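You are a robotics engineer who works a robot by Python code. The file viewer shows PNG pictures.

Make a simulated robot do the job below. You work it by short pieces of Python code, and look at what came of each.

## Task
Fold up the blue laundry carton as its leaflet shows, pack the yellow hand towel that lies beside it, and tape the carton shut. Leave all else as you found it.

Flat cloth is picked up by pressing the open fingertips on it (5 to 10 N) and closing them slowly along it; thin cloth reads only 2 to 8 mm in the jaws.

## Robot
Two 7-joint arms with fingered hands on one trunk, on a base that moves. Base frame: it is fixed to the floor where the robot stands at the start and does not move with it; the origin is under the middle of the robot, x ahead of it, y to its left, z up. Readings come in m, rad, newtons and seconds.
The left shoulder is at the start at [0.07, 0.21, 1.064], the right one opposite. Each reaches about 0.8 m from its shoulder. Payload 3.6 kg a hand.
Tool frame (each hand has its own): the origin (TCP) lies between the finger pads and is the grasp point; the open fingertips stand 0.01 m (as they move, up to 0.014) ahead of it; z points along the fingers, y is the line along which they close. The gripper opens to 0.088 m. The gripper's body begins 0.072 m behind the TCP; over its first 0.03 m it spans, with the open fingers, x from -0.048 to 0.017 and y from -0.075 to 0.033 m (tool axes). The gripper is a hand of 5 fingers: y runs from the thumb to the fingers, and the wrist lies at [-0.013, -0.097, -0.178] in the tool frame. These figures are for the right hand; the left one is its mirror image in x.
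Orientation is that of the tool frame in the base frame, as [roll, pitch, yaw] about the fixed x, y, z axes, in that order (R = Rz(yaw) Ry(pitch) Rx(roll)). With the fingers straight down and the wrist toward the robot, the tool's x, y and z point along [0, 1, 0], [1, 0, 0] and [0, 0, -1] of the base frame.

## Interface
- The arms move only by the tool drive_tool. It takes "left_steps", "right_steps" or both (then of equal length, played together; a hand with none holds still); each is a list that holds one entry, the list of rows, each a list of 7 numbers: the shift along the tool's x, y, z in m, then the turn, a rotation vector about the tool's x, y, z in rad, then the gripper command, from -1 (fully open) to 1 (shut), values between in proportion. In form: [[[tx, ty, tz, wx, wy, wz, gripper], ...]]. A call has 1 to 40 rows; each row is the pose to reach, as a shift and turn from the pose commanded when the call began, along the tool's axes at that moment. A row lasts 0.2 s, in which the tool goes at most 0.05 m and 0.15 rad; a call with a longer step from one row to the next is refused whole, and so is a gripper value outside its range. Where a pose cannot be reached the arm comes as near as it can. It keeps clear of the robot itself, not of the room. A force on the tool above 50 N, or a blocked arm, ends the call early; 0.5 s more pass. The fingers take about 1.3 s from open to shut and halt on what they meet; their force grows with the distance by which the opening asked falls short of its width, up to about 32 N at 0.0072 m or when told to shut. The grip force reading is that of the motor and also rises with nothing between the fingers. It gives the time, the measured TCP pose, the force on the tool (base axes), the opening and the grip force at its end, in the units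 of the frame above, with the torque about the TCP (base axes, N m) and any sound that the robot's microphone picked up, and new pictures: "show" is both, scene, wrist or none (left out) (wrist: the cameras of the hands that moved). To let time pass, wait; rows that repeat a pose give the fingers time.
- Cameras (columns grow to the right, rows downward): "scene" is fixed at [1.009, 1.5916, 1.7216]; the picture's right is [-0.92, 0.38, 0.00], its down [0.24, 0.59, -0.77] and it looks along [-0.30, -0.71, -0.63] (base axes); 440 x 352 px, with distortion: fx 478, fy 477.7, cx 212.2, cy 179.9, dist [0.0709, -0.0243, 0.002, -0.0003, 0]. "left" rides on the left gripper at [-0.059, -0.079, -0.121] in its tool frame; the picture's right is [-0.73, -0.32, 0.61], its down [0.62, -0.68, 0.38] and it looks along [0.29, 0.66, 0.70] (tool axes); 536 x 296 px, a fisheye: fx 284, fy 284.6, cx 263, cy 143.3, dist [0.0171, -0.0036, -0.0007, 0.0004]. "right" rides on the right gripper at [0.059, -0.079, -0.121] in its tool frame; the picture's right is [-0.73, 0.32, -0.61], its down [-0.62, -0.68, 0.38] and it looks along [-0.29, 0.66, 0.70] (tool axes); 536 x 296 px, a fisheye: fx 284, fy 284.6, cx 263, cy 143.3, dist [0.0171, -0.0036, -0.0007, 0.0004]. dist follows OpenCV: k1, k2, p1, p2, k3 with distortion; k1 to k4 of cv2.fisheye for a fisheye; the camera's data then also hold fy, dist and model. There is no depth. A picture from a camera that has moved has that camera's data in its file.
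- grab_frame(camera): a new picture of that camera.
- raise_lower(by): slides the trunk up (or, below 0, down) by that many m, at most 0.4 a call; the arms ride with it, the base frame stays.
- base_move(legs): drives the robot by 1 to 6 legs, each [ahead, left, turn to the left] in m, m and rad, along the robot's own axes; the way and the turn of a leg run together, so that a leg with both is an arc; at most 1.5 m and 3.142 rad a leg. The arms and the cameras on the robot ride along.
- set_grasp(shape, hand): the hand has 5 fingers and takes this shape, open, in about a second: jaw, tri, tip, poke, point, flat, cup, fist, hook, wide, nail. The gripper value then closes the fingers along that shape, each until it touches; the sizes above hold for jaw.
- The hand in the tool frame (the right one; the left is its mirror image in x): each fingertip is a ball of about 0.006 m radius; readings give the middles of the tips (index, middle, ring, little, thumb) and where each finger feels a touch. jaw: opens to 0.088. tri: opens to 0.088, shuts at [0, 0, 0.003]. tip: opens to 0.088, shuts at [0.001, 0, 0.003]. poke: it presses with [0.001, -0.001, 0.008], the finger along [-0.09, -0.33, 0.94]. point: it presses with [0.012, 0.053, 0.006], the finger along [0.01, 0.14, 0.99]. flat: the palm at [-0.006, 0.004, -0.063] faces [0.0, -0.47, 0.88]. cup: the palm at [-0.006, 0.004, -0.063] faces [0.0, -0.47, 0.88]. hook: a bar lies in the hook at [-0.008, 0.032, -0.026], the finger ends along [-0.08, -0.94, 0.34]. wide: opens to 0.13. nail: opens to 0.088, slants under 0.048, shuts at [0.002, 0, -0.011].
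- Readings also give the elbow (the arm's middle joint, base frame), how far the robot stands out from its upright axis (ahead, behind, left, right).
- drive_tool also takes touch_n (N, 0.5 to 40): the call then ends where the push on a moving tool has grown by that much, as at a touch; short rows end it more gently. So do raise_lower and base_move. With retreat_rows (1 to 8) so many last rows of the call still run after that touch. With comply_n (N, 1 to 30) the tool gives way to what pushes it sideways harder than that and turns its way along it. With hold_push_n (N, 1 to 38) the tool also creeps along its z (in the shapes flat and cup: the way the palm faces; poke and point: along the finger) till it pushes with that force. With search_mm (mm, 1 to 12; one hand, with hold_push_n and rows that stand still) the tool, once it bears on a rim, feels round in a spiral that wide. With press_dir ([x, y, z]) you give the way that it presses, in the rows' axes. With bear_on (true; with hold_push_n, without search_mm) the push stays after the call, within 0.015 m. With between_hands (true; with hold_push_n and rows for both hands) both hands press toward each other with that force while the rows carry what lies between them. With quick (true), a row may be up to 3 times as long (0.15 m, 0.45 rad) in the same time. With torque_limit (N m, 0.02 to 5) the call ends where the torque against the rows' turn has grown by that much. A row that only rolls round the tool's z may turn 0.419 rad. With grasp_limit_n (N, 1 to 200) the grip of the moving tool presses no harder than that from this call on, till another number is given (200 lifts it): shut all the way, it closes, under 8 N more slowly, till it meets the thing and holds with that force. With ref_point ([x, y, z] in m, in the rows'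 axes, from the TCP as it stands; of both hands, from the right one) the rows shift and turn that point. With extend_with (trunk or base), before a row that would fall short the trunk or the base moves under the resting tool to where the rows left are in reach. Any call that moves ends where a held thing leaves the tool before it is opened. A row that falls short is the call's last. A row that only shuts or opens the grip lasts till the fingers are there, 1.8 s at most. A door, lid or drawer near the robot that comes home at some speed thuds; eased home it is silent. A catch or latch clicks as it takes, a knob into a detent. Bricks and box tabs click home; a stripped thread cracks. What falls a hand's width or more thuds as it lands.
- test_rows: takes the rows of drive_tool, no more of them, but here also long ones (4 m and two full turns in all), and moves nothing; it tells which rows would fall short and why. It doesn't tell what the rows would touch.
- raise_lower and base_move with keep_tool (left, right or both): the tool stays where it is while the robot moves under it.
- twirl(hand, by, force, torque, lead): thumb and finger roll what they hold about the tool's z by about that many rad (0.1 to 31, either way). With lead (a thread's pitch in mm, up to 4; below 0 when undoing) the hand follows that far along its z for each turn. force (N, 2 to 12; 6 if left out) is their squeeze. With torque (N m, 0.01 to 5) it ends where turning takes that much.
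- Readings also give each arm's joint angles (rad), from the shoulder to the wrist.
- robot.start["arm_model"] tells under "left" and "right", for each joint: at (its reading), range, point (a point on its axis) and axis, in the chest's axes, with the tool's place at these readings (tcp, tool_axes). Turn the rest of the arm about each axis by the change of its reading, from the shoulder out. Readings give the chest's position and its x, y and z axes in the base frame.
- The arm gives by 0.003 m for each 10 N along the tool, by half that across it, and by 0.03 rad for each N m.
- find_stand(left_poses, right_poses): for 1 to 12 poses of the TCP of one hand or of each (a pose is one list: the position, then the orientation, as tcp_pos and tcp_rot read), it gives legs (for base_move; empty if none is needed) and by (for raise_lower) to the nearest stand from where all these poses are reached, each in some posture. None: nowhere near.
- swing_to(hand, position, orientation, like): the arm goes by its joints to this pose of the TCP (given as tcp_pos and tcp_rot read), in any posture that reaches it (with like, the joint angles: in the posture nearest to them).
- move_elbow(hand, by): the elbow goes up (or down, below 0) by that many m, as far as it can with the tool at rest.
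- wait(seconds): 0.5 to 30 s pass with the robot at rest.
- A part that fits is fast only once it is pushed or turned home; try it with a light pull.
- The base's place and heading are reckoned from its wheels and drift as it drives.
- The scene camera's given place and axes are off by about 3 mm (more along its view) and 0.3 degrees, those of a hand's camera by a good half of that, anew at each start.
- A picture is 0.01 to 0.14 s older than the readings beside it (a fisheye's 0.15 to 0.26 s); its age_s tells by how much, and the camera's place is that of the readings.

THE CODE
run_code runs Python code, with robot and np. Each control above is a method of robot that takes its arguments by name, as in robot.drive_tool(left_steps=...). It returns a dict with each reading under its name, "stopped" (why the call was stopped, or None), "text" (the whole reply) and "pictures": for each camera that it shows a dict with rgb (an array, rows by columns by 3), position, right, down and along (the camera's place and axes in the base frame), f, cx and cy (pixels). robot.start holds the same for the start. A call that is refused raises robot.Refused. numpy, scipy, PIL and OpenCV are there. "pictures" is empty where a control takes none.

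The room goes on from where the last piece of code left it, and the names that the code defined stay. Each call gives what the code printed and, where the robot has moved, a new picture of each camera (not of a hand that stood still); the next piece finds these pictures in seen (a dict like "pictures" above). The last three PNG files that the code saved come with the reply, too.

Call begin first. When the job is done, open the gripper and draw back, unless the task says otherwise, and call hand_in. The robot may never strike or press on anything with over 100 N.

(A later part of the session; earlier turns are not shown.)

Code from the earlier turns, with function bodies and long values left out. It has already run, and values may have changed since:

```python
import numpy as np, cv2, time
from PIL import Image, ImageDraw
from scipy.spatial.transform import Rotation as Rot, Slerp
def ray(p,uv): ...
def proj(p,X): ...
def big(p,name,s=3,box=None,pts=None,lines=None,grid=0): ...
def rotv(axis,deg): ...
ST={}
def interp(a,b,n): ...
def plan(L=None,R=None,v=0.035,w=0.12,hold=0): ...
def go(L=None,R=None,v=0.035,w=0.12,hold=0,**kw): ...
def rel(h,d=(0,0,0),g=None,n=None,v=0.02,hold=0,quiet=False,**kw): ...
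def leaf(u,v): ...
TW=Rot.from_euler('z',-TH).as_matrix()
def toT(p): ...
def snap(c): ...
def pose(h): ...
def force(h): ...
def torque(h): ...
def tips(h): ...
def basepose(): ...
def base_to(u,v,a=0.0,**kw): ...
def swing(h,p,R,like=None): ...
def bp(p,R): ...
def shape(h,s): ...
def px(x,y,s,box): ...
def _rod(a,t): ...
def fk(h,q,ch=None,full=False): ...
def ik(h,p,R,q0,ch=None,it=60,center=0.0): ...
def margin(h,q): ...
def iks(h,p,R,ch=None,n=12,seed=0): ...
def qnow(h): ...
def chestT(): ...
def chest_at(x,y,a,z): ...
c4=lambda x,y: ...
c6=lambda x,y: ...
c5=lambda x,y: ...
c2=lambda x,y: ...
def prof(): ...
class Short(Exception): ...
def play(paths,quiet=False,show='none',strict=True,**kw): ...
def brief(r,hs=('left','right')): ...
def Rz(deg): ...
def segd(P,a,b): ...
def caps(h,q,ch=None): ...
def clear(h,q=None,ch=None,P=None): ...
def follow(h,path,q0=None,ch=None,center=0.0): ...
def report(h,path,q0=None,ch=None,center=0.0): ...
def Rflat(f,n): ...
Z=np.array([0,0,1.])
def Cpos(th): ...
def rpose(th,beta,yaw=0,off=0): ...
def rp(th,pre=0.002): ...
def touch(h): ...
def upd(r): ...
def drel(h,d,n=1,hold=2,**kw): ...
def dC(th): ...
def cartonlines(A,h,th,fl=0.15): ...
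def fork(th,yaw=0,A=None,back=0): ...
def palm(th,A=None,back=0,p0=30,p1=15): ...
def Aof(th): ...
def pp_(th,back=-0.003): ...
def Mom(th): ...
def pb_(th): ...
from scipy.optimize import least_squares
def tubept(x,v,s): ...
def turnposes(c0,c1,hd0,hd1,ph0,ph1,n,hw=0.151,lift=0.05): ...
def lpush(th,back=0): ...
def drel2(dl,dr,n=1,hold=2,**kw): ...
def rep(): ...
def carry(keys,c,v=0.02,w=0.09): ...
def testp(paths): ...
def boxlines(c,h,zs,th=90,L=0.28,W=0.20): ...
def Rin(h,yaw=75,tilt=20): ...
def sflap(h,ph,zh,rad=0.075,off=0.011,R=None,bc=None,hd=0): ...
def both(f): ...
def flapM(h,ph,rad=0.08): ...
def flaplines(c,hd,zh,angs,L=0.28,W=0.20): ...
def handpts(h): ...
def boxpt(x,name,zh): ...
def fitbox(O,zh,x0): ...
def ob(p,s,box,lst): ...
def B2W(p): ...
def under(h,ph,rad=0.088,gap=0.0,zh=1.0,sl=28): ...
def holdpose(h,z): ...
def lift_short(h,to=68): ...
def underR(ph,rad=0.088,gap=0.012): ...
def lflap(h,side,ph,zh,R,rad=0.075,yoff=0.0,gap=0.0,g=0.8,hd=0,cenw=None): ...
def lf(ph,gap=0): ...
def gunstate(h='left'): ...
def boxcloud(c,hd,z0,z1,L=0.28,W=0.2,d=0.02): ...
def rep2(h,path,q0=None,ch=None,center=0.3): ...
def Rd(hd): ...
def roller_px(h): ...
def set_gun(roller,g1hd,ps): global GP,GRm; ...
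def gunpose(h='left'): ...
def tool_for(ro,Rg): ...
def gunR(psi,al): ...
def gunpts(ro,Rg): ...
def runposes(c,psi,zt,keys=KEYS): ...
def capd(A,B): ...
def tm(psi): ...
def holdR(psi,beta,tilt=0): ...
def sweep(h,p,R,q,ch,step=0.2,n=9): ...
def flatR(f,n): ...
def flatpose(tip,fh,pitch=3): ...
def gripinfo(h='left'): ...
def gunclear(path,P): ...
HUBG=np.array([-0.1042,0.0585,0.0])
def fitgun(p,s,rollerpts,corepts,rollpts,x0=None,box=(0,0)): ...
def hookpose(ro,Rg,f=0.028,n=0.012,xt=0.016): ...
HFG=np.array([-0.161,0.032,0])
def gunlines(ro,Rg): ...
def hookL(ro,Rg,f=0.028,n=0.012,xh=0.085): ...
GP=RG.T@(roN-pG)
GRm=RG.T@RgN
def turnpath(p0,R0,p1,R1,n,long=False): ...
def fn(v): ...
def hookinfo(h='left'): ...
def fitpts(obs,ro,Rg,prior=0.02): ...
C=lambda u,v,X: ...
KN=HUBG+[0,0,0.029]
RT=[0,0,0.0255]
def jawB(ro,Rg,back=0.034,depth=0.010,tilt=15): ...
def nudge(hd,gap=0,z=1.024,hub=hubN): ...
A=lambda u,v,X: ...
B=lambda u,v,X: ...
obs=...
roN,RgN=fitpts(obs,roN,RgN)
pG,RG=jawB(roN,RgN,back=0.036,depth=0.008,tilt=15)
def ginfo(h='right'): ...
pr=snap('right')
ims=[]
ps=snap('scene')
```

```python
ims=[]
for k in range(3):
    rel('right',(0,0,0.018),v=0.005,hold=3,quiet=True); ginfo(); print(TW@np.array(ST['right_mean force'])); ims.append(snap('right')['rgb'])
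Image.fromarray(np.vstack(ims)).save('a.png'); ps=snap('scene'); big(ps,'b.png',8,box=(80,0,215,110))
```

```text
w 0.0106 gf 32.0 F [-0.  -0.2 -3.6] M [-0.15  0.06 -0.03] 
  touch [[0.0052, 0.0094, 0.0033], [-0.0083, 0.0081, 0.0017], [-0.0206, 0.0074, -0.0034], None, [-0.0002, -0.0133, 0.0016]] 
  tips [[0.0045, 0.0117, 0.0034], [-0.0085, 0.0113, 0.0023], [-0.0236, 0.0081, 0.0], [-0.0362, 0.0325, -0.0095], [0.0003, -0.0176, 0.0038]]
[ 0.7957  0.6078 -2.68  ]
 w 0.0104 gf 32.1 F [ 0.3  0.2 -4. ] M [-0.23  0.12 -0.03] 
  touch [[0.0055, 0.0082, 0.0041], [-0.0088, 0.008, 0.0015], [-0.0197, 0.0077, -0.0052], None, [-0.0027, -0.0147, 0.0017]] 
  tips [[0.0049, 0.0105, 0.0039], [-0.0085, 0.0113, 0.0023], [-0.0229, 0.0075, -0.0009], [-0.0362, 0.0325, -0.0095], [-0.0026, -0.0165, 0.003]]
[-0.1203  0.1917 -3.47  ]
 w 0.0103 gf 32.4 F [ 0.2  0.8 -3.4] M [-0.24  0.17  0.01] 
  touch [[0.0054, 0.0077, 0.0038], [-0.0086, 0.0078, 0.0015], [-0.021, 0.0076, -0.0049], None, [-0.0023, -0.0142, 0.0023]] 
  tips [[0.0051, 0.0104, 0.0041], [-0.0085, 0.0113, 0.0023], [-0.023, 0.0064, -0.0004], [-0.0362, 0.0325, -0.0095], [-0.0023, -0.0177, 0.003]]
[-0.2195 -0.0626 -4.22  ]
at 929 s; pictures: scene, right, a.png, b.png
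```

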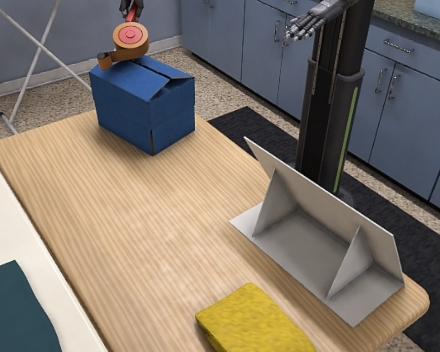

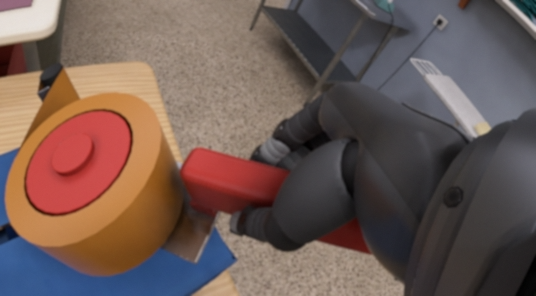

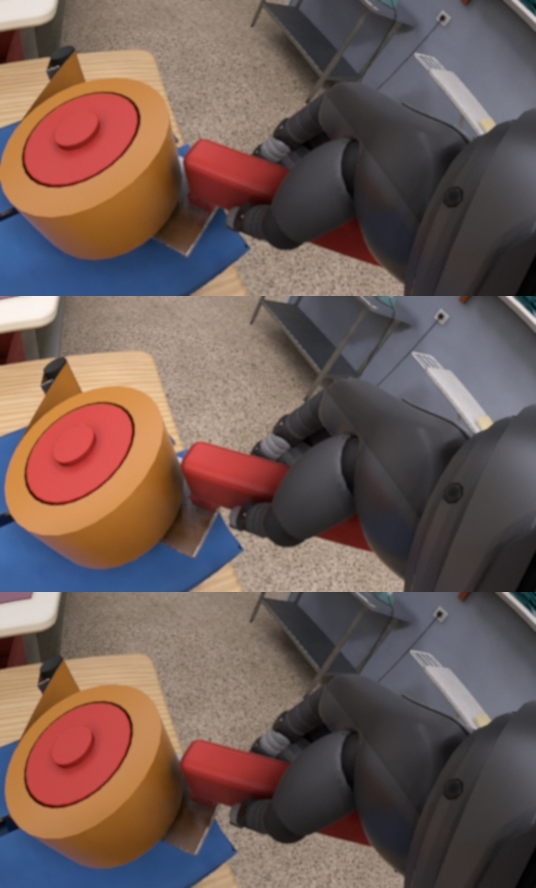

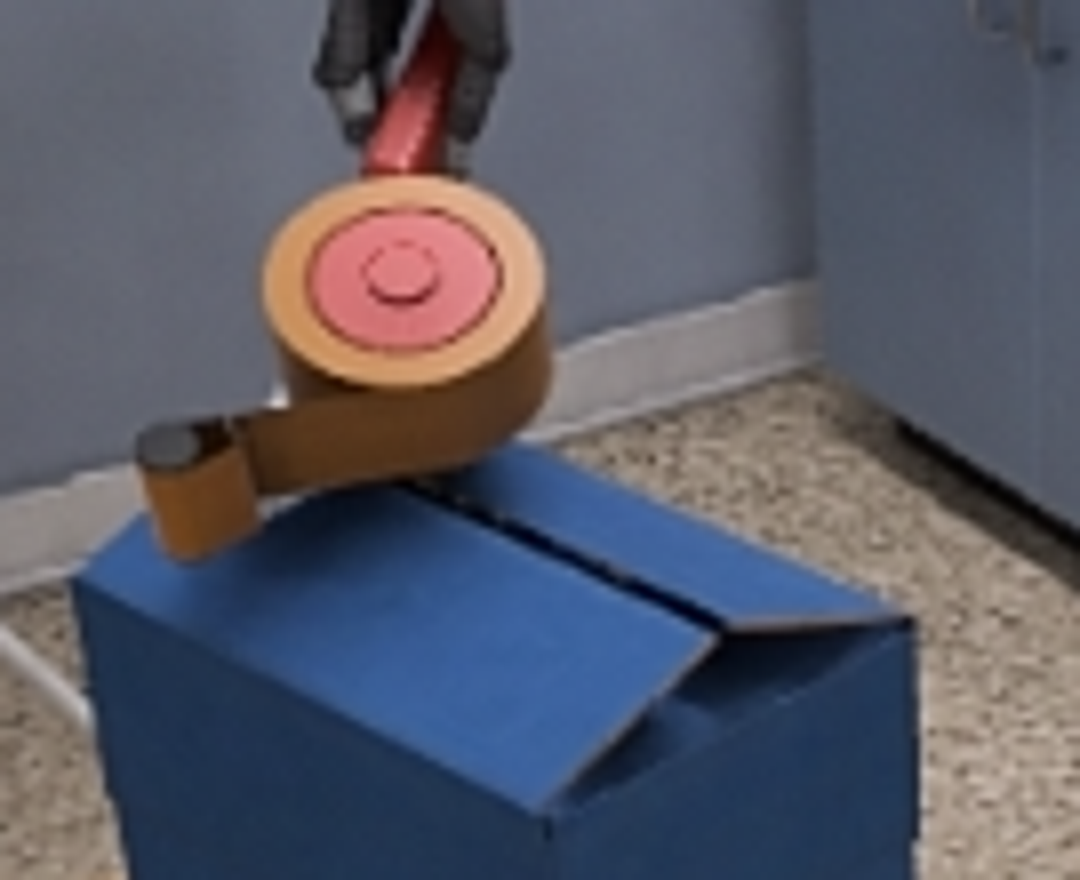

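```python
pr=snap('right'); big(pr,'a.png',4,box=(0,40,310,296),grid=20)
```

```text
at 929 s; pictures: a.png
```

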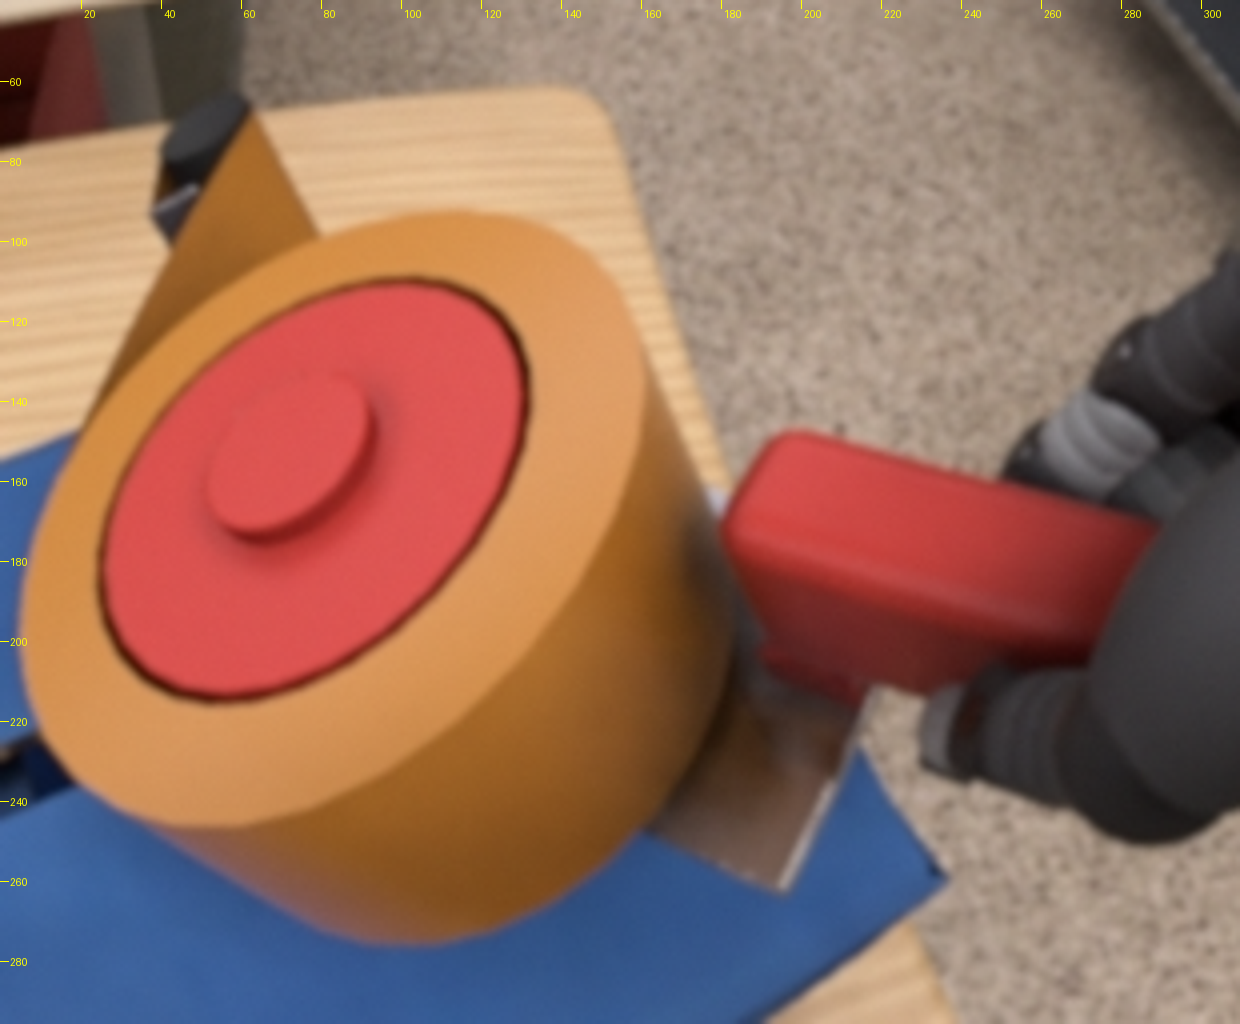

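```python
def redmask(rgb):
    a=rgb.astype(float); r,g,b=a[...,0],a[...,1],a[...,2]
    return ((r>45)&(r>1.55*g)&(r>1.45*b)&(g<1.33*b+4)).astype(np.uint8)
def trackgun(p=None,h='right',show=None,quiet=False):
    global GP,GRm
    p=snap(h) if p is None else p; ro,Rg=gunpose(h); M=cv2.morphologyEx(redmask(p['rgb']),cv2.MORPH_OPEN,np.ones((3,3),np.uint8))
    n,lab,st,cen=cv2.connectedComponentsWithStats(M)
    def comp(X):
        uv=proj(p,ro+Rg@np.array(X)); ids=[i for i in range(1,n) if st[i,4]>500]
        return min(ids,key=lambda i:np.linalg.norm(cen[i]-uv))
    ic=comp(HUBG+[0,0,0.0255]); ih=comp([-0.18,0.032,0.0155])
    m=(lab==ic).astype(np.uint8); C=max(cv2.findContours(m,cv2.RETR_EXTERNAL,cv2.CHAIN_APPROX_NONE)[0],key=len)[:,0].astype(float)
    C=C[(C[:,0]>1)&(C[:,1]>1)&(C[:,1]<294)][::4]
    x0=st[ih,0]; cols=range(x0+26,x0+62,3); E=np.array([[c,np.argmax(lab[:,c]==ih)-0.5] for c in cols if (lab[:,c]==ih).any()])
    dC_=ray(p,C); dE=ray(p,E); o0=p['position']
    def res(x):
        R=Rot.from_rotvec(x[3:]).as_matrix()@Rg; hubp=ro+Rg@HUBG+x[:3]; o=hubp-R@HUBG; c=hubp+R@[0,0,0.0255]
        X=o0+dC_*(((c-o0)@R[:,2])/(dC_@R[:,2]))[:,None]; r1=np.linalg.norm(X-c,axis=1)-RCORE
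        a=o+R@[-0.17,0.026,0.0115]; nn=np.cross(dE,R[:,0]); nn/=np.linalg.norm(nn,axis=1)[:,None]; d=nn@(a-o0); sg_=np.sign(nn@(R[:,1]-R[:,2]))
        return np.r_[r1,2*(d*sg_-0.004)]
    f=least_squares(res,np.zeros(6),loss='soft_l1',f_scale=0.0007)
    R=Rot.from_rotvec(f.x[3:]).as_matrix()@Rg; o=ro+Rg@HUBG+f.x[:3]-R@HUBG
    pt,Rt=pose(h); GP=Rt.T@(o-pt); GRm=Rt.T@R
    if not quiet:
        g1=GRm[:,0]; print('  track rms %.4f | in hand: droop %.1f yaw %.1f roll %.1f HF %s | roller %s g1 %s g3 %s'%(np.sqrt(np.mean(f.fun**2)),np.degrees(np.arctan2(g1[2],g1[0])),np.degrees(np.arcsin(g1[1])),np.degrees(np.arcsin(GRm[1,2])),(GP+GRm@HFG).round(4),o.round(4),R[:,0].round(3),R[:,2].round(3)))
    if show: big(p,show,2,lines=gunlines(o,R))
    return o,R
RCORE=0.0350
A=lambda u,v,X:(pr,px(u,v,4,(0,40)),X); B=lambda u,v,X:(ps,px(u,v,8,(80,0)),X)
pt,Rt=pose('right'); R0=rotv(RgN[:,1],25)@Rz(-8)@RgN; o0=pt-R0@(HFG+[-0.036,0,-0.008])
obs=[A(292,452,KN),A(205,130,RT),A(785,420,[-0.161,0.022,0.0155]),A(712,530,[-0.161,0.042,0.0155]),B(402,270,KN),B(168,446,RT)]
o,R=fitpts(obs,o0,R0); GP=Rt.T@(o-pt); GRm=Rt.T@R; print(GP,GRm.round(2))
trackgun(pr,show='a.png');
```

```text
res px [1.9, 0.7, 0.8, 1.0, 1.1, 2.0] roller [0.8126 0.0151 1.0621] g1 [ 0.697  0.618 -0.364] g3 [0.194 0.327 0.925]
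[0.1568 0.0324 0.12  ] [[ 0.77 -0.03  0.64]
 [ 0.01 -1.   -0.06]
 [ 0.64  0.06 -0.77]]
  track rms 0.0002 | in hand: droop 40.8 yaw 0.2 roll -4.3 HF [ 0.0331 -0.0026  0.0165] | roller [0.8105 0.0167 1.0619] g1 [ 0.685  0.619 -0.385] g3 [0.199 0.349 0.916]
at 929 s; pictures: a.png
```

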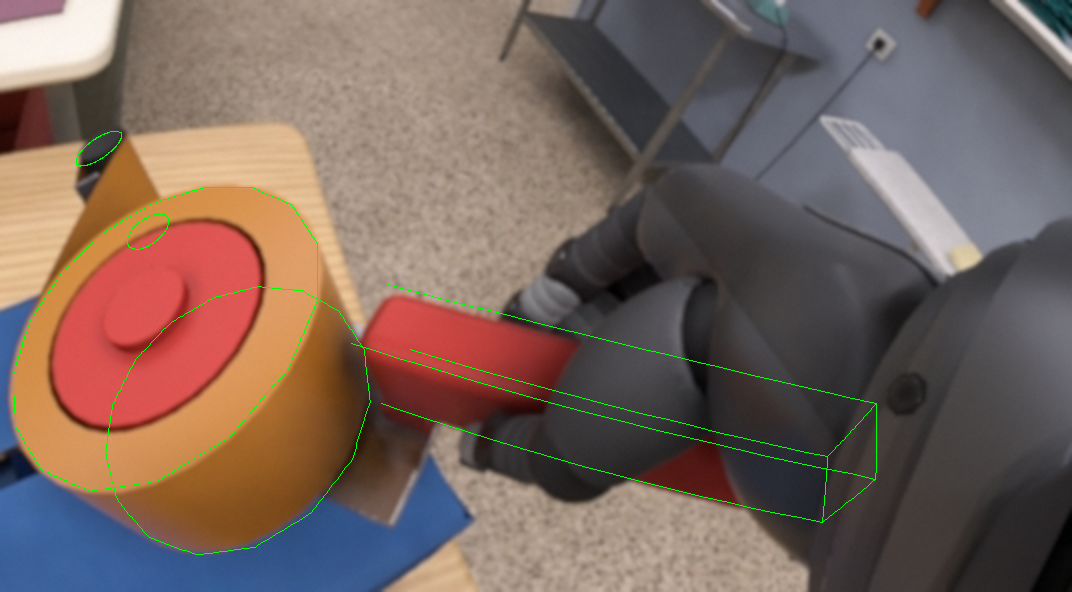

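```python
def gunpose(h='right'):
    p,R=pose(h); return p+R@GP,R@GRm
def flatL(tip,fh,pitch=8):
    f=np.array([np.cos(np.radians(fh))*np.cos(np.radians(pitch)),np.sin(np.radians(fh))*np.cos(np.radians(pitch)),-np.sin(np.radians(pitch))])
    R=flatR(f,-Z); return np.array(tip)-R@[0.009,0.087,-0.016],R
KEYS=[(-0.175,-0.055,88),(-0.153,-0.055,88),(-0.153,0,88),(-0.14,0.012,88),(-0.05,0.012,85),(0.03,0.012,65),(0.14,0.012,35),(0.153,0,25),(0.153,-0.055,20),(0.153,-0.055,65)]
t0=time.time()
for psi in (70,85,100):
  for cx,cy in [(0.50,-0.05),(0.58,-0.05),(0.58,-0.15),(0.64,-0.10),(0.54,0.05)]:
    ch=chest_at(0,0,0,1.38); P=runposes((cx,cy),psi,1.003); t,m=tm(psi); c=np.array([cx,cy,1.003])
    oo=[follow('right',P,q0,ch,0.5) for q0 in iks('right',*P[0],ch=ch,n=4)[:2]]
    if not oo: print(psi,cx,cy,'none'); continue
    o=max(oo,key=lambda o:min(margin('right',x[0])-20*x[1] for x in o))
    pL,RL=flatL(c+0.04*t+0.02*m+0.007*Z,psi-90-30); qs=iks('left',pL,RL,ch,n=3); s=''
    if qs:
        q2,e,a=ik('left',pL-0.075*m,RL,qs[0],ch,40,0.5)
        s='L %.2f %.2f arm %.3f %.3f'%(margin('left',qs[0]),margin('left',q2),min(capd(caps('left',qs[0],ch),caps('right',o[k][0],ch)) for k in range(5)),min(capd(caps('left',q2,ch),caps('right',o[k][0],ch)) for k in range(4,10)))
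    print(psi,cx,cy,[float(round(margin('right',x[0]),2) if x[1]<0.002 else -round(x[1],2)) for x in o],o[0][0].round(1),s)
print(time.time()-t0)
```

```text
70 0.5 -0.05 [0.04, 0.04, -0.02, -0.02, 0.03, 0.23, -0.07, -0.13, -0.13, 0.09] [ 0.5  1.5 -1.   2.5  0.1 -0.6  0.2] L 0.75 0.52 arm 0.223 0.059
70 0.58 -0.05 [0.3, 0.31, 0.25, 0.25, 0.33, 0.26, -0.11, -0.15, -0.16, -0.02] [ 0.7  1.3 -1.1  2.2  0.4 -0.6 -0.1] L 0.98 0.78 arm 0.224 0.050
70 0.58 -0.15 [0.46, 0.44, 0.39, 0.37, 0.32, 0.12, -0.04, -0.08, -0.09, 0.19] [-0.1  0.9  0.1  2.1 -2.1  0.8  2. ] L 0.73 0.86 arm 0.224 0.058
70 0.64 -0.1 [0.59, 0.59, 0.53, 0.53, 0.55, 0.32, -0.11, -0.14, -0.14, -0.02] [ 0.9  1.3 -1.2  1.9  0.7 -0.4 -0.4] L 0.64 0.94 arm 0.224 0.033
70 0.54 0.05 [0.03, -0.0, 0.03, 0.03, -0.01, -0.01, -0.19, -0.22, -0.21, -0.1] [ 0.1  0.4 -0.3  2.4 -2.8  1.3  2.3] L 0.90 0.66 arm 0.223 0.060
85 0.5 -0.05 [0.33, 0.3, 0.25, 0.21, 0.19, 0.04, -0.04, -0.07, -0.1, 0.06] [-0.1  1.  -0.   2.2 -2.   0.8  1.9] L 0.62 0.42 arm 0.224 0.077
85 0.58 -0.05 [0.62, 0.6, 0.55, 0.52, 0.5, 0.34, -0.08, -0.12, -0.13, 0.15] [ 1.   1.2 -1.2  1.9  1.3 -0.4 -1.1] L 0.88 0.63 arm 0.224 0.038
85 0.58 -0.15 [0.83, 0.78, 0.73, 0.67, 0.59, 0.24, 0.03, -0.04, -0.05, 0.25] [ 1.   1.4 -1.3  1.7 -1.   0.4  1.2] L 0.70 0.62 arm 0.224 0.071
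85 0.64 -0.1 [0.97, 0.94, 0.87, 0.82, 0.7, 0.34, -0.07, -0.11, -0.11, 0.21] [ 1.1  1.1 -1.3  1.5 -1.2  0.4  1.5] L 0.75 0.78 arm 0.224 0.036
85 0.54 0.05 [0.37, 0.38, 0.32, 0.32, 0.37, 0.3, -0.17, -0.21, -0.19, -0.07] [ 1.   1.1 -1.3  2.1  0.6 -0.6 -0.4] L 0.70 0.48 arm 0.224 0.045
100 0.5 -0.05 [0.67, 0.62, 0.57, 0.51, 0.4, 0.16, -0.02, -0.05, -0.04, 0.1] [ 1.   1.3 -1.3  1.8 -1.1  0.5  1.2] L 0.47 0.44 arm 0.224 0.083
100 0.58 -0.05 [0.81, 0.83, 0.75, 0.75, 0.75, 0.33, -0.02, -0.05, -0.08, 0.3] [ 1.1  1.  -1.3  1.5 -1.   0.6  1.1] L 0.53 0.46 arm 0.224 0.048
100 0.58 -0.15 [0.59, 0.64, 0.58, 0.61, 0.71, 0.4, 0.16, 0.07, 0.06, 0.25] [ 1.1  1.1 -1.3  1.2 -0.7  0.8  0.8] L 0.47 0.42 arm 0.224 0.089
100 0.64 -0.1 [0.58, 0.63, 0.58, 0.62, 0.71, 0.48, 0.03, -0.05, -0.06, 0.42] [ 1.2  0.9 -1.3  1.  -0.8  0.8  0.8] L 0.62 0.48 arm 0.224 0.040
100 0.54 0.05 [0.72, 0.69, 0.63, 0.6, 0.5, 0.23, -0.14, -0.17, -0.12, -0.01] [ 1.2  1.  -1.4  1.8 -1.6  0.4  1.8] L 0.59 0.40 arm 0.224 0.023
15.636708498001099
at 929 s; pictures: none, as the robot has not moved
```

```python
def gunpath(keys,h='right',w=0.09,v=0.02):
    """keys: list of (roller,Rg); interpolates in gun space"""
    cur=gunpose(h); out=[]
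    for k in keys:
        pa_,Ra=tool_for(*cur); pb_2,Rb=tool_for(*k)
        n=max(1,int(np.ceil(max(np.linalg.norm(k[0]-cur[0])/v,np.linalg.norm(pb_2-pa_)/(1.3*v),Rot.from_matrix(cur[1].T@k[1]).magnitude()/w))))
        for ro,Rg,_ in interp((cur[0],cur[1],0),(np.array(k[0],float),k[1],0),n): out.append((*tool_for(ro,Rg),1))
        cur=(np.array(k[0],float),k[1])
    return out
BOXP=boxcloud((0.711,0.054),13.5,0.8,1.04)
ro,Rg=gunpose(); PSI=103.5
path=gunpath([(ro+[0,0,0.04],Rg),(np.array([0.70,0.0,1.09]),gunR(PSI,88))])
print(len(path),gunclear(path,BOXP)); rep2('right',path); testp({'right':path})
for k in range(0,len(path),5): print(path[k][0].round(3),(path[k][1]@GRm)[2].round(2))
```

```text
33 0.011
right err 0.000 0.000 marg 0.14 leaf 0.600 box 0.099 qend [ 1.3   0.94 -1.    1.48  1.82 -0.99 -1.65]
33 rows: every row is in reach
[ 0.653 -0.087  1.139] [-0.38 -0.12  0.92]
[ 0.663 -0.111  1.172] [-0.44 -0.25  0.86]
[ 0.687 -0.137  1.191] [-0.57 -0.41  0.72]
[ 0.713 -0.141  1.218] [-0.71 -0.47  0.52]
[ 0.732 -0.123  1.246] [-0.85 -0.43  0.32]
[ 0.738 -0.087  1.27 ] [-0.95 -0.28  0.14]
[ 0.725 -0.04   1.285] [-1.   -0.06  0.02]
at 929 s; pictures: scene
```

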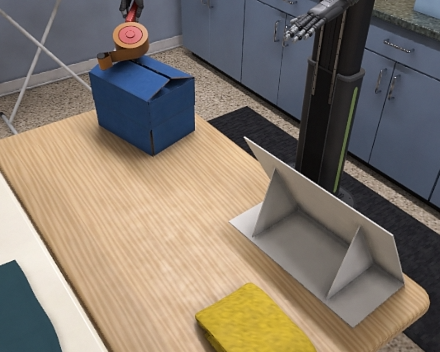

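```python
for a,b in((0,11),(11,22),(22,33)):
    play({'right':path[a:b]},quiet=True); ginfo(); trackgun(show='a.png')
    if (GP+GRm@HFG)[0]>0.05: break
ps=snap('scene'); big(ps,'b.png',8,box=(80,0,215,110),lines=gunlines(*gunpose()))
```

```text
w 0.0103 gf 31.7 F [-0.2  0.  -3.7] M [-0.28  0.04  0.  ] 
  touch [[0.0041, 0.0082, 0.0042], [-0.0085, 0.0076, 0.0022], [-0.0207, 0.007, -0.0055], None, [-0.0014, -0.0133, 0.0026]] 
  tips [[0.0051, 0.0104, 0.0041], [-0.0085, 0.0113, 0.0023], [-0.024, 0.0053, 0.0003], [-0.0362, 0.0325, -0.0095], [-0.0005, -0.0179, 0.002]]
  track rms 0.0003 | in hand: droop 40.9 yaw 1.0 roll -3.0 HF [ 0.0315 -0.0013  0.0166] | roller [0.7848 0.0096 1.0995] g1 [ 0.364  0.742 -0.563] g3 [-0.216  0.656  0.723]
 w 0.0099 gf 32.0 F [ 0.   0.  -4.4] M [-0.14 -0.05 -0.02] 
  touch [[0.0037, 0.0079, 0.0034], [-0.007, 0.0074, 0.0032], [-0.0204, 0.0065, -0.0059], None, [0.0016, -0.014, 0.003]] 
  tips [[0.0051, 0.0104, 0.0041], [-0.007, 0.0109, 0.0025], [-0.024, 0.0053, 0.0003], [-0.0362, 0.0325, -0.0095], [0.002, -0.0179, 0.0032]]
  track rms 0.0004 | in hand: droop 39.9 yaw 1.8 roll -0.9 HF [ 0.0342 -0.0018  0.0162] | roller [0.7392 0.0117 1.0981] g1 [-0.017  0.524 -0.852] g3 [-0.81   0.492  0.318]
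 w 0.0099 gf 31.9 F [-0.2  0.1 -5.2] M [ 0.08 -0.03  0.06] 
  touch [[0.0056, 0.0093, 0.0039], [-0.0095, 0.0067, 0.0032], [-0.02, 0.0065, -0.0054], None, [0.0, -0.0136, 0.0029]] 
  tips [[0.0048, 0.0117, 0.0038], [-0.0105, 0.0101, 0.0024], [-0.0225, 0.0055, -0.0004], [-0.0362, 0.0325, -0.0095], [0.0005, -0.0172, 0.0027]]
  track rms 0.0003 | in hand: droop 40.3 yaw 5.2 roll 2.1 HF [0.0348 0.0016 0.0185] | roller [0.7005 0.0194 1.0891] g1 [-0.02   0.046 -0.999] g3 [-0.993 -0.113  0.015]
at 937 s; pictures: scene, right, a.png, b.png
```

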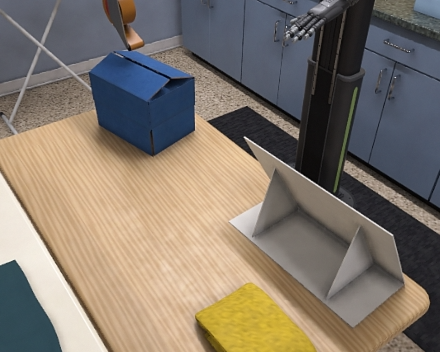

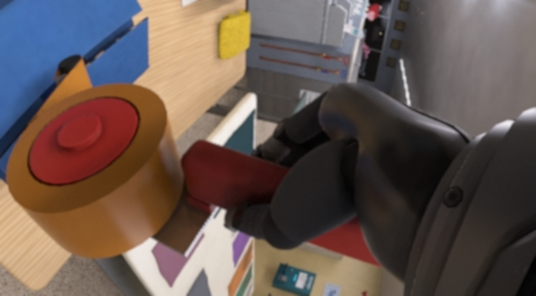

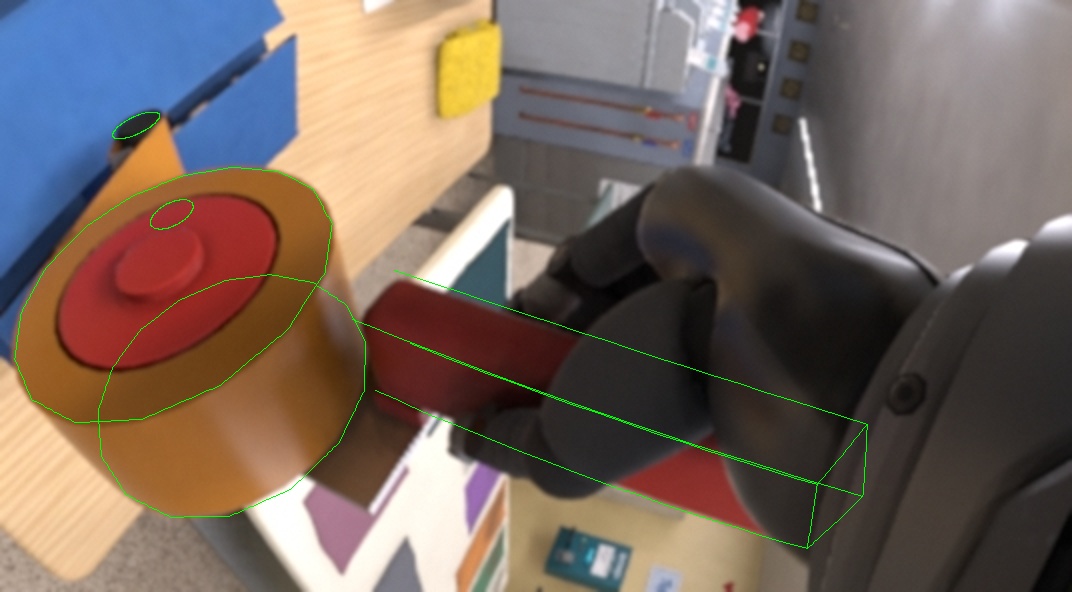

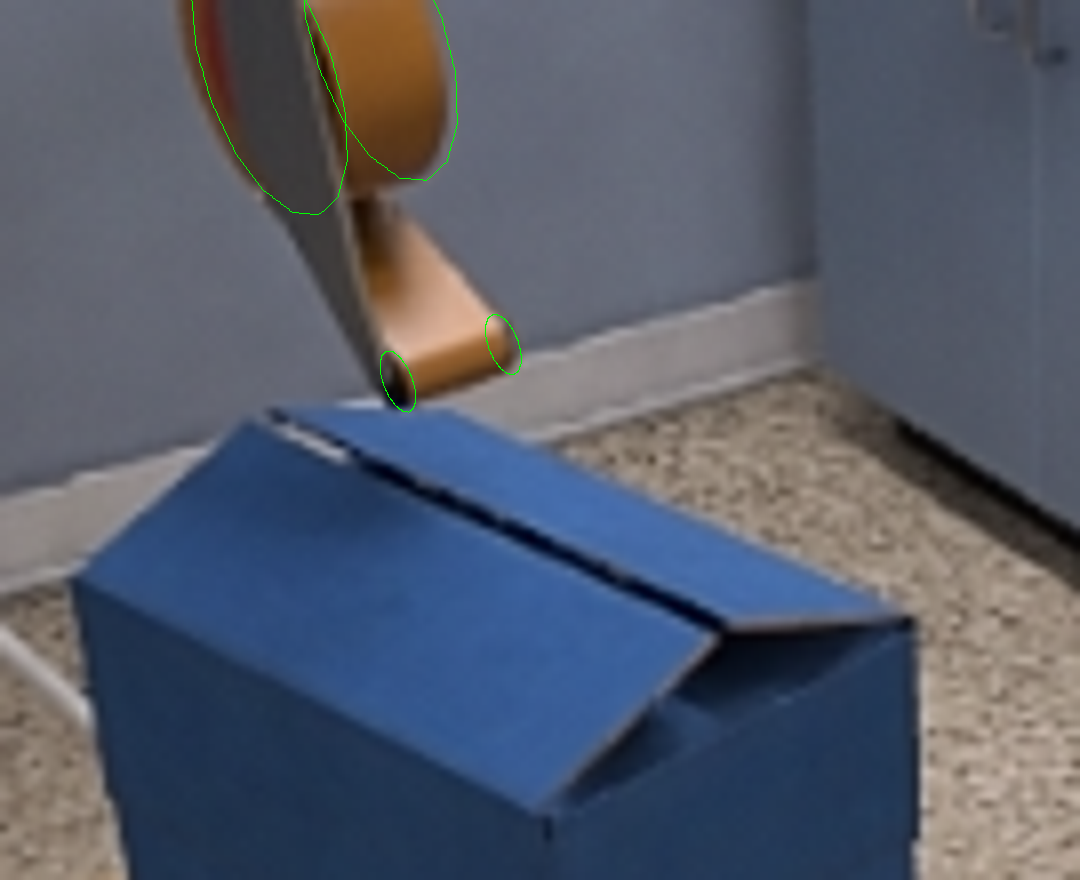

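```python
BC=np.array([0.711,0.054]); ZT=1.003
def B3(s,mm=0,dz=0): t,m=tm(PSI); return np.array([BC[0],BC[1],ZT])+s*t+mm*m+dz*Z
ro,Rg=gunpose()
play({'right':gunpath([(B3(-0.17,-0.09,0.09),gunR(PSI,88))])},quiet=True)
base_to(0.15,0.234,0); trackgun()
path=gunpath([(B3(-0.20,0,0.06),gunR(PSI,88))]); rep2('right',path); play({'right':path},quiet=True); trackgun(show='a.png')
pL,RL=flatL(B3(0.04,0.02,0.09),PSI-120); W=[(pL+[-0.03,0.08,0.06],RL,-1),(pL,RL,-1)]; pa=plan(L=W); rep2('left',pa['left']); testp(pa)
```

```text
t=942.2
  L p=[0.5654 0.5565 1.2208] y=[ 0.98 -0.16  0.14] z=[ 0.14 -0.02 -0.99] F=[-0.8  0.2 -0.1] w=0.0000 gf=0.0 q=[ 2.3  1.8 -2.1  2.5  1.1 -1.1  0.6]
  R p=[ 0.7811 -0.1244  1.2941] y=[-0.26  0.96 -0.13] z=[ 0.76  0.12 -0.64] F=[-0.2 -0.7 -4.3] w=0.0092 gf=31.6 q=[ 1.6  1.2 -1.5  1.3  2.3 -1.1 -2.2]
  right_touch: [[0.0055, 0.0076, 0.0039], [-0.0127, 0.0071, 0.001], [-0.0199, 0.0056, -0.0058], -, [0.0007, -0.0143, 0.002]]
base [0.148 0.234 0.009]
  track rms 0.0004 | in hand: droop 42.1 yaw 6.1 roll -1.0 HF [0.0338 0.0002 0.0148] | roller [ 0.769  -0.1035  1.0973] g1 [ 0.037 -0.017 -0.999] g3 [-0.958 -0.284 -0.031]
right err 0.000 0.000 marg 0.21 leaf 0.703 box 0.224 qend [ 1.25  1.19 -0.99  1.31  2.09 -1.2  -2.13]
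  track rms 0.0011 | in hand: droop 40.0 yaw 1.6 roll -4.0 HF [ 0.0371 -0.0021  0.0169] | roller [ 0.7535 -0.1579  1.0582] g1 [-0.013 -0.12  -0.993] g3 [-0.96  -0.277  0.046]
left err 0.029 0.049 marg 0.03 leaf 0.182 box 0.017 qend [ 1.18  0.1  -1.8   1.76  0.1  -1.38  1.65]
15 rows: left hand would fall short: row 5 (row 5: joint 4 at its end (1 is at the shoulder); short by 0.032 m and 0.017 rad; another posture of the arm reaches the last pose; with extend_with the robot looks for a place from which the rows are in reach)
left fingertips at the last pose, as now bent (base frame): [[0.67, 0.238, 1.093], [0.683, 0.255, 1.096], [0.673, 0.274, 1.093], [0.655, 0.294, 1.1], [0.633, 0.215, 1.103]]
at 943 s; pictures: scene, right, left, a.png
```

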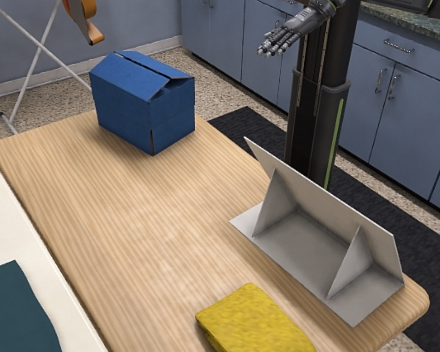

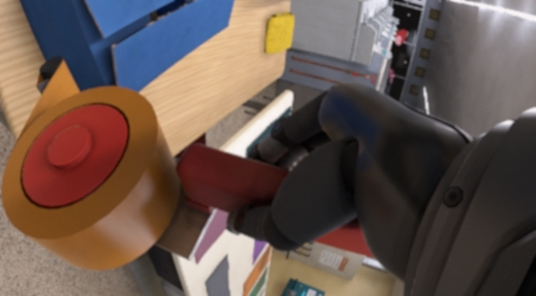

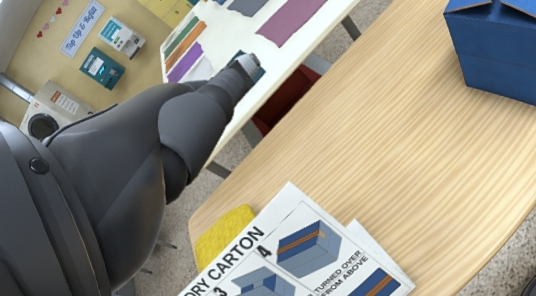

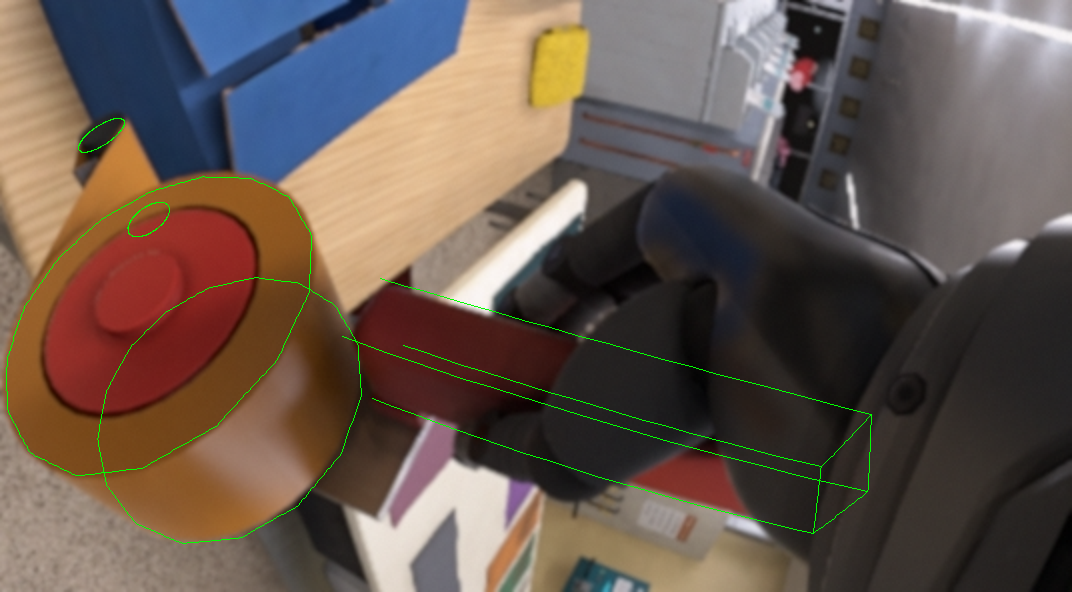

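```python
play({'right':gunpath([(B3(-0.17,0,0.09),gunR(PSI,88)),(B3(-0.04,0,0.085),gunR(PSI,88))])},quiet=True)
p0,R0=pose('right'); t,m=tm(PSI); g3=-m
def alpha_now():
    ro,Rg=gunpose(); t,m=tm(PSI); return np.degrees(np.arctan2(-Rg[2,0],-Rg[:,0]@t))
for d in (0,20,40,0,-25,-50,-65,0):
    go(R=[(p0,rotv(m,d)@R0,1)],w=0.08,hold=3,quiet=True); upd(robot.wait(seconds=0.5)); trackgun()
    print(d,'alpha %.1f'%alpha_now(),'M about g3 %.2f'%(torque('right')@g3),ST['right_width'],ST['right_touch'])
```

```text
track rms 0.0003 | in hand: droop 41.4 yaw 5.5 roll 0.1 HF [0.0336 0.0005 0.0168] | roller [0.7279 0.0304 1.092 ] g1 [ 0.021  0.036 -0.999] g3 [-0.986 -0.162 -0.027]
0 alpha 91.7 M about g3 -0.11 0.0099 [[0.0052, 0.0079, 0.0041], [-0.0108, 0.0067, 0.002], [-0.0207, 0.0051, -0.0057], None, [-0.0008, -0.0151, 0.002]]
  track rms 0.0003 | in hand: droop 41.1 yaw 2.8 roll -2.0 HF [ 0.0332 -0.001   0.0176] | roller [0.7118 0.0859 1.1112] g1 [-0.055  0.319 -0.946] g3 [-0.98  -0.197 -0.009]
20 alpha 108.8 M about g3 -0.01 0.0099 [[0.0054, 0.0067, 0.0046], [-0.0108, 0.0072, 0.0022], [-0.0203, 0.0058, -0.0046], None, [-0.0026, -0.0154, 0.0018]]
  track rms 0.0003 | in hand: droop 40.4 yaw 0.4 roll -4.3 HF [ 0.0332 -0.0042  0.0157] | roller [0.6981 0.13   1.1475] g1 [-0.127  0.58  -0.804] g3 [-0.973 -0.229 -0.011]
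40 alpha 126.4 M about g3 0.13 0.01 [[0.0053, 0.006, 0.0021], [-0.0112, 0.0076, 0.0024], [-0.0211, 0.0075, -0.0061], None, [-0.0018, -0.0148, 0.001]]
  track rms 0.0003 | in hand: droop 40.7 yaw 5.5 roll 0.1 HF [0.0375 0.0015 0.0175] | roller [0.7225 0.0314 1.0875] g1 [-0.     0.039 -0.999] g3 [-0.986 -0.165 -0.006]
0 alpha 92.2 M about g3 -0.11 0.0101 [[0.0044, 0.0078, 0.0034], [-0.0065, 0.0073, 0.0027], [-0.0211, 0.0045, -0.0074], None, [0.0007, -0.015, 0.0022]]
  track rms 0.0037 | in hand: droop 40.7 yaw 1.3 roll 0.7 HF [0.0385 0.0151 0.0193] | roller [ 0.746  -0.0566  1.0861] g1 [ 0.122 -0.444 -0.888] g3 [-0.985 -0.166 -0.052]
-25 alpha 62.6 M about g3 -0.25 0.0105 [[0.0043, 0.0089, 0.0039], [-0.0076, 0.0067, 0.0031], [-0.02, 0.0031, -0.0075], None, [0.0013, -0.014, 0.002]]
  track rms 0.0037 | in hand: droop 42.9 yaw 9.9 roll 1.7 HF [0.0355 0.0071 0.0157] | roller [ 0.7662 -0.1133  1.1238] g1 [ 0.215 -0.663 -0.717] g3 [-0.974 -0.201 -0.106]
-50 alpha 45.9 M about g3 -0.34 0.0106 [[0.0052, 0.0091, 0.0038], [-0.0068, 0.0076, 0.0023], [-0.0204, 0.0038, -0.0066], None, [0.0004, -0.0144, 0.0019]]
  track rms 0.0003 | in hand: droop 41.0 yaw 9.2 roll 1.1 HF [0.0359 0.0038 0.0166] | roller [ 0.7722 -0.1578  1.161 ] g1 [ 0.232 -0.833 -0.503] g3 [-0.972 -0.214 -0.095]
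-65 alpha 30.2 M about g3 -0.34 0.0109 [[0.0047, 0.009, 0.0043], [-0.0078, 0.0072, 0.0027], [-0.0221, 0.0054, -0.0061], None, [-0.0013, -0.0144, 0.0017]]
  track rms 0.0003 | in hand: droop 41.5 yaw 6.1 roll -3.2 HF [0.0349 0.0012 0.0191] | roller [0.7264 0.0319 1.0907] g1 [ 0.026  0.041 -0.999] g3 [-0.974 -0.223 -0.035]
0 alpha 92.0 M about g3 -0.11 0.0103 [[0.0065, 0.0085, 0.004], [-0.01, 0.0065, 0.0019], [-0.0212, 0.0062, -0.0077], None, [-0.0006, -0.0142, 0.0024]]
at 968 s; pictures: scene, right
```

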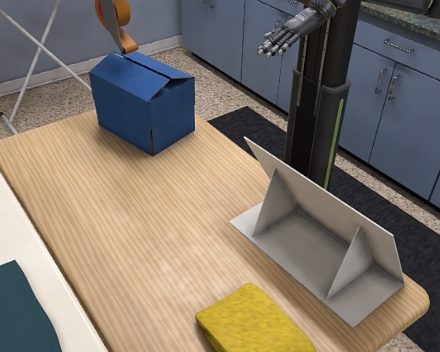

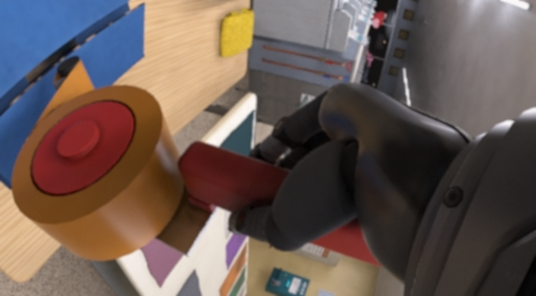

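```python
play({'right':gunpath([(B3(-0.20,0,0.08),gunR(PSI,88))])},quiet=True); trackgun()
pL,RL=flatL(B3(0.04,0.02,0.09),PSI-120); W=[([0.66,0.38,1.20],RL,-1),(pL,RL,-1)]; pa=plan(L=W); rep2('left',pa['left']); testp(pa)
go(L=W)
pl=snap('left'); pr=snap('right'); ps=snap('scene')
bl=boxlines(BC,PSI-90,[0.8,1.0]); big(pl,'a.png',3,box=(180,0,536,296),lines=bl,grid=20); big(pr,'b.png',4,box=(0,0,280,200),lines=bl,grid=20); big(ps,'c.png',8,box=(75,30,215,165),lines=bl,grid=20)
```

```text
track rms 0.0019 | in hand: droop 41.7 yaw 5.3 roll -6.3 HF [ 0.0353 -0.0006  0.0137] | roller [ 0.752  -0.1418  1.0839] g1 [ 0.005 -0.043 -0.999] g3 [-0.958 -0.286  0.007]
left err 0.006 0.011 marg 0.03 leaf 0.194 box 0.018 qend [ 0.89  0.13 -1.52  1.76 -0.09 -1.38  1.35]
15 rows: every row is in reach
t=974.6
  L p=[0.6469 0.1106 1.049 ] y=[ 0.9  -0.27  0.35] z=[ 0.33 -0.1  -0.94] F=[-0.7 -0.3 -0.6] w=0.0000 gf=0.1 q=[ 1.4  0.1 -2.   1.8  0.2 -1.4  1.9]
  right_touch: [[0.0062, 0.0092, 0.0035], [-0.0081, 0.0068, 0.0027], [-0.0215, 0.0053, -0.0085], -, [0.0003, -0.0137, 0.0017]]
at 975 s; pictures: scene, right, left, a.png, b.png, c.png
```

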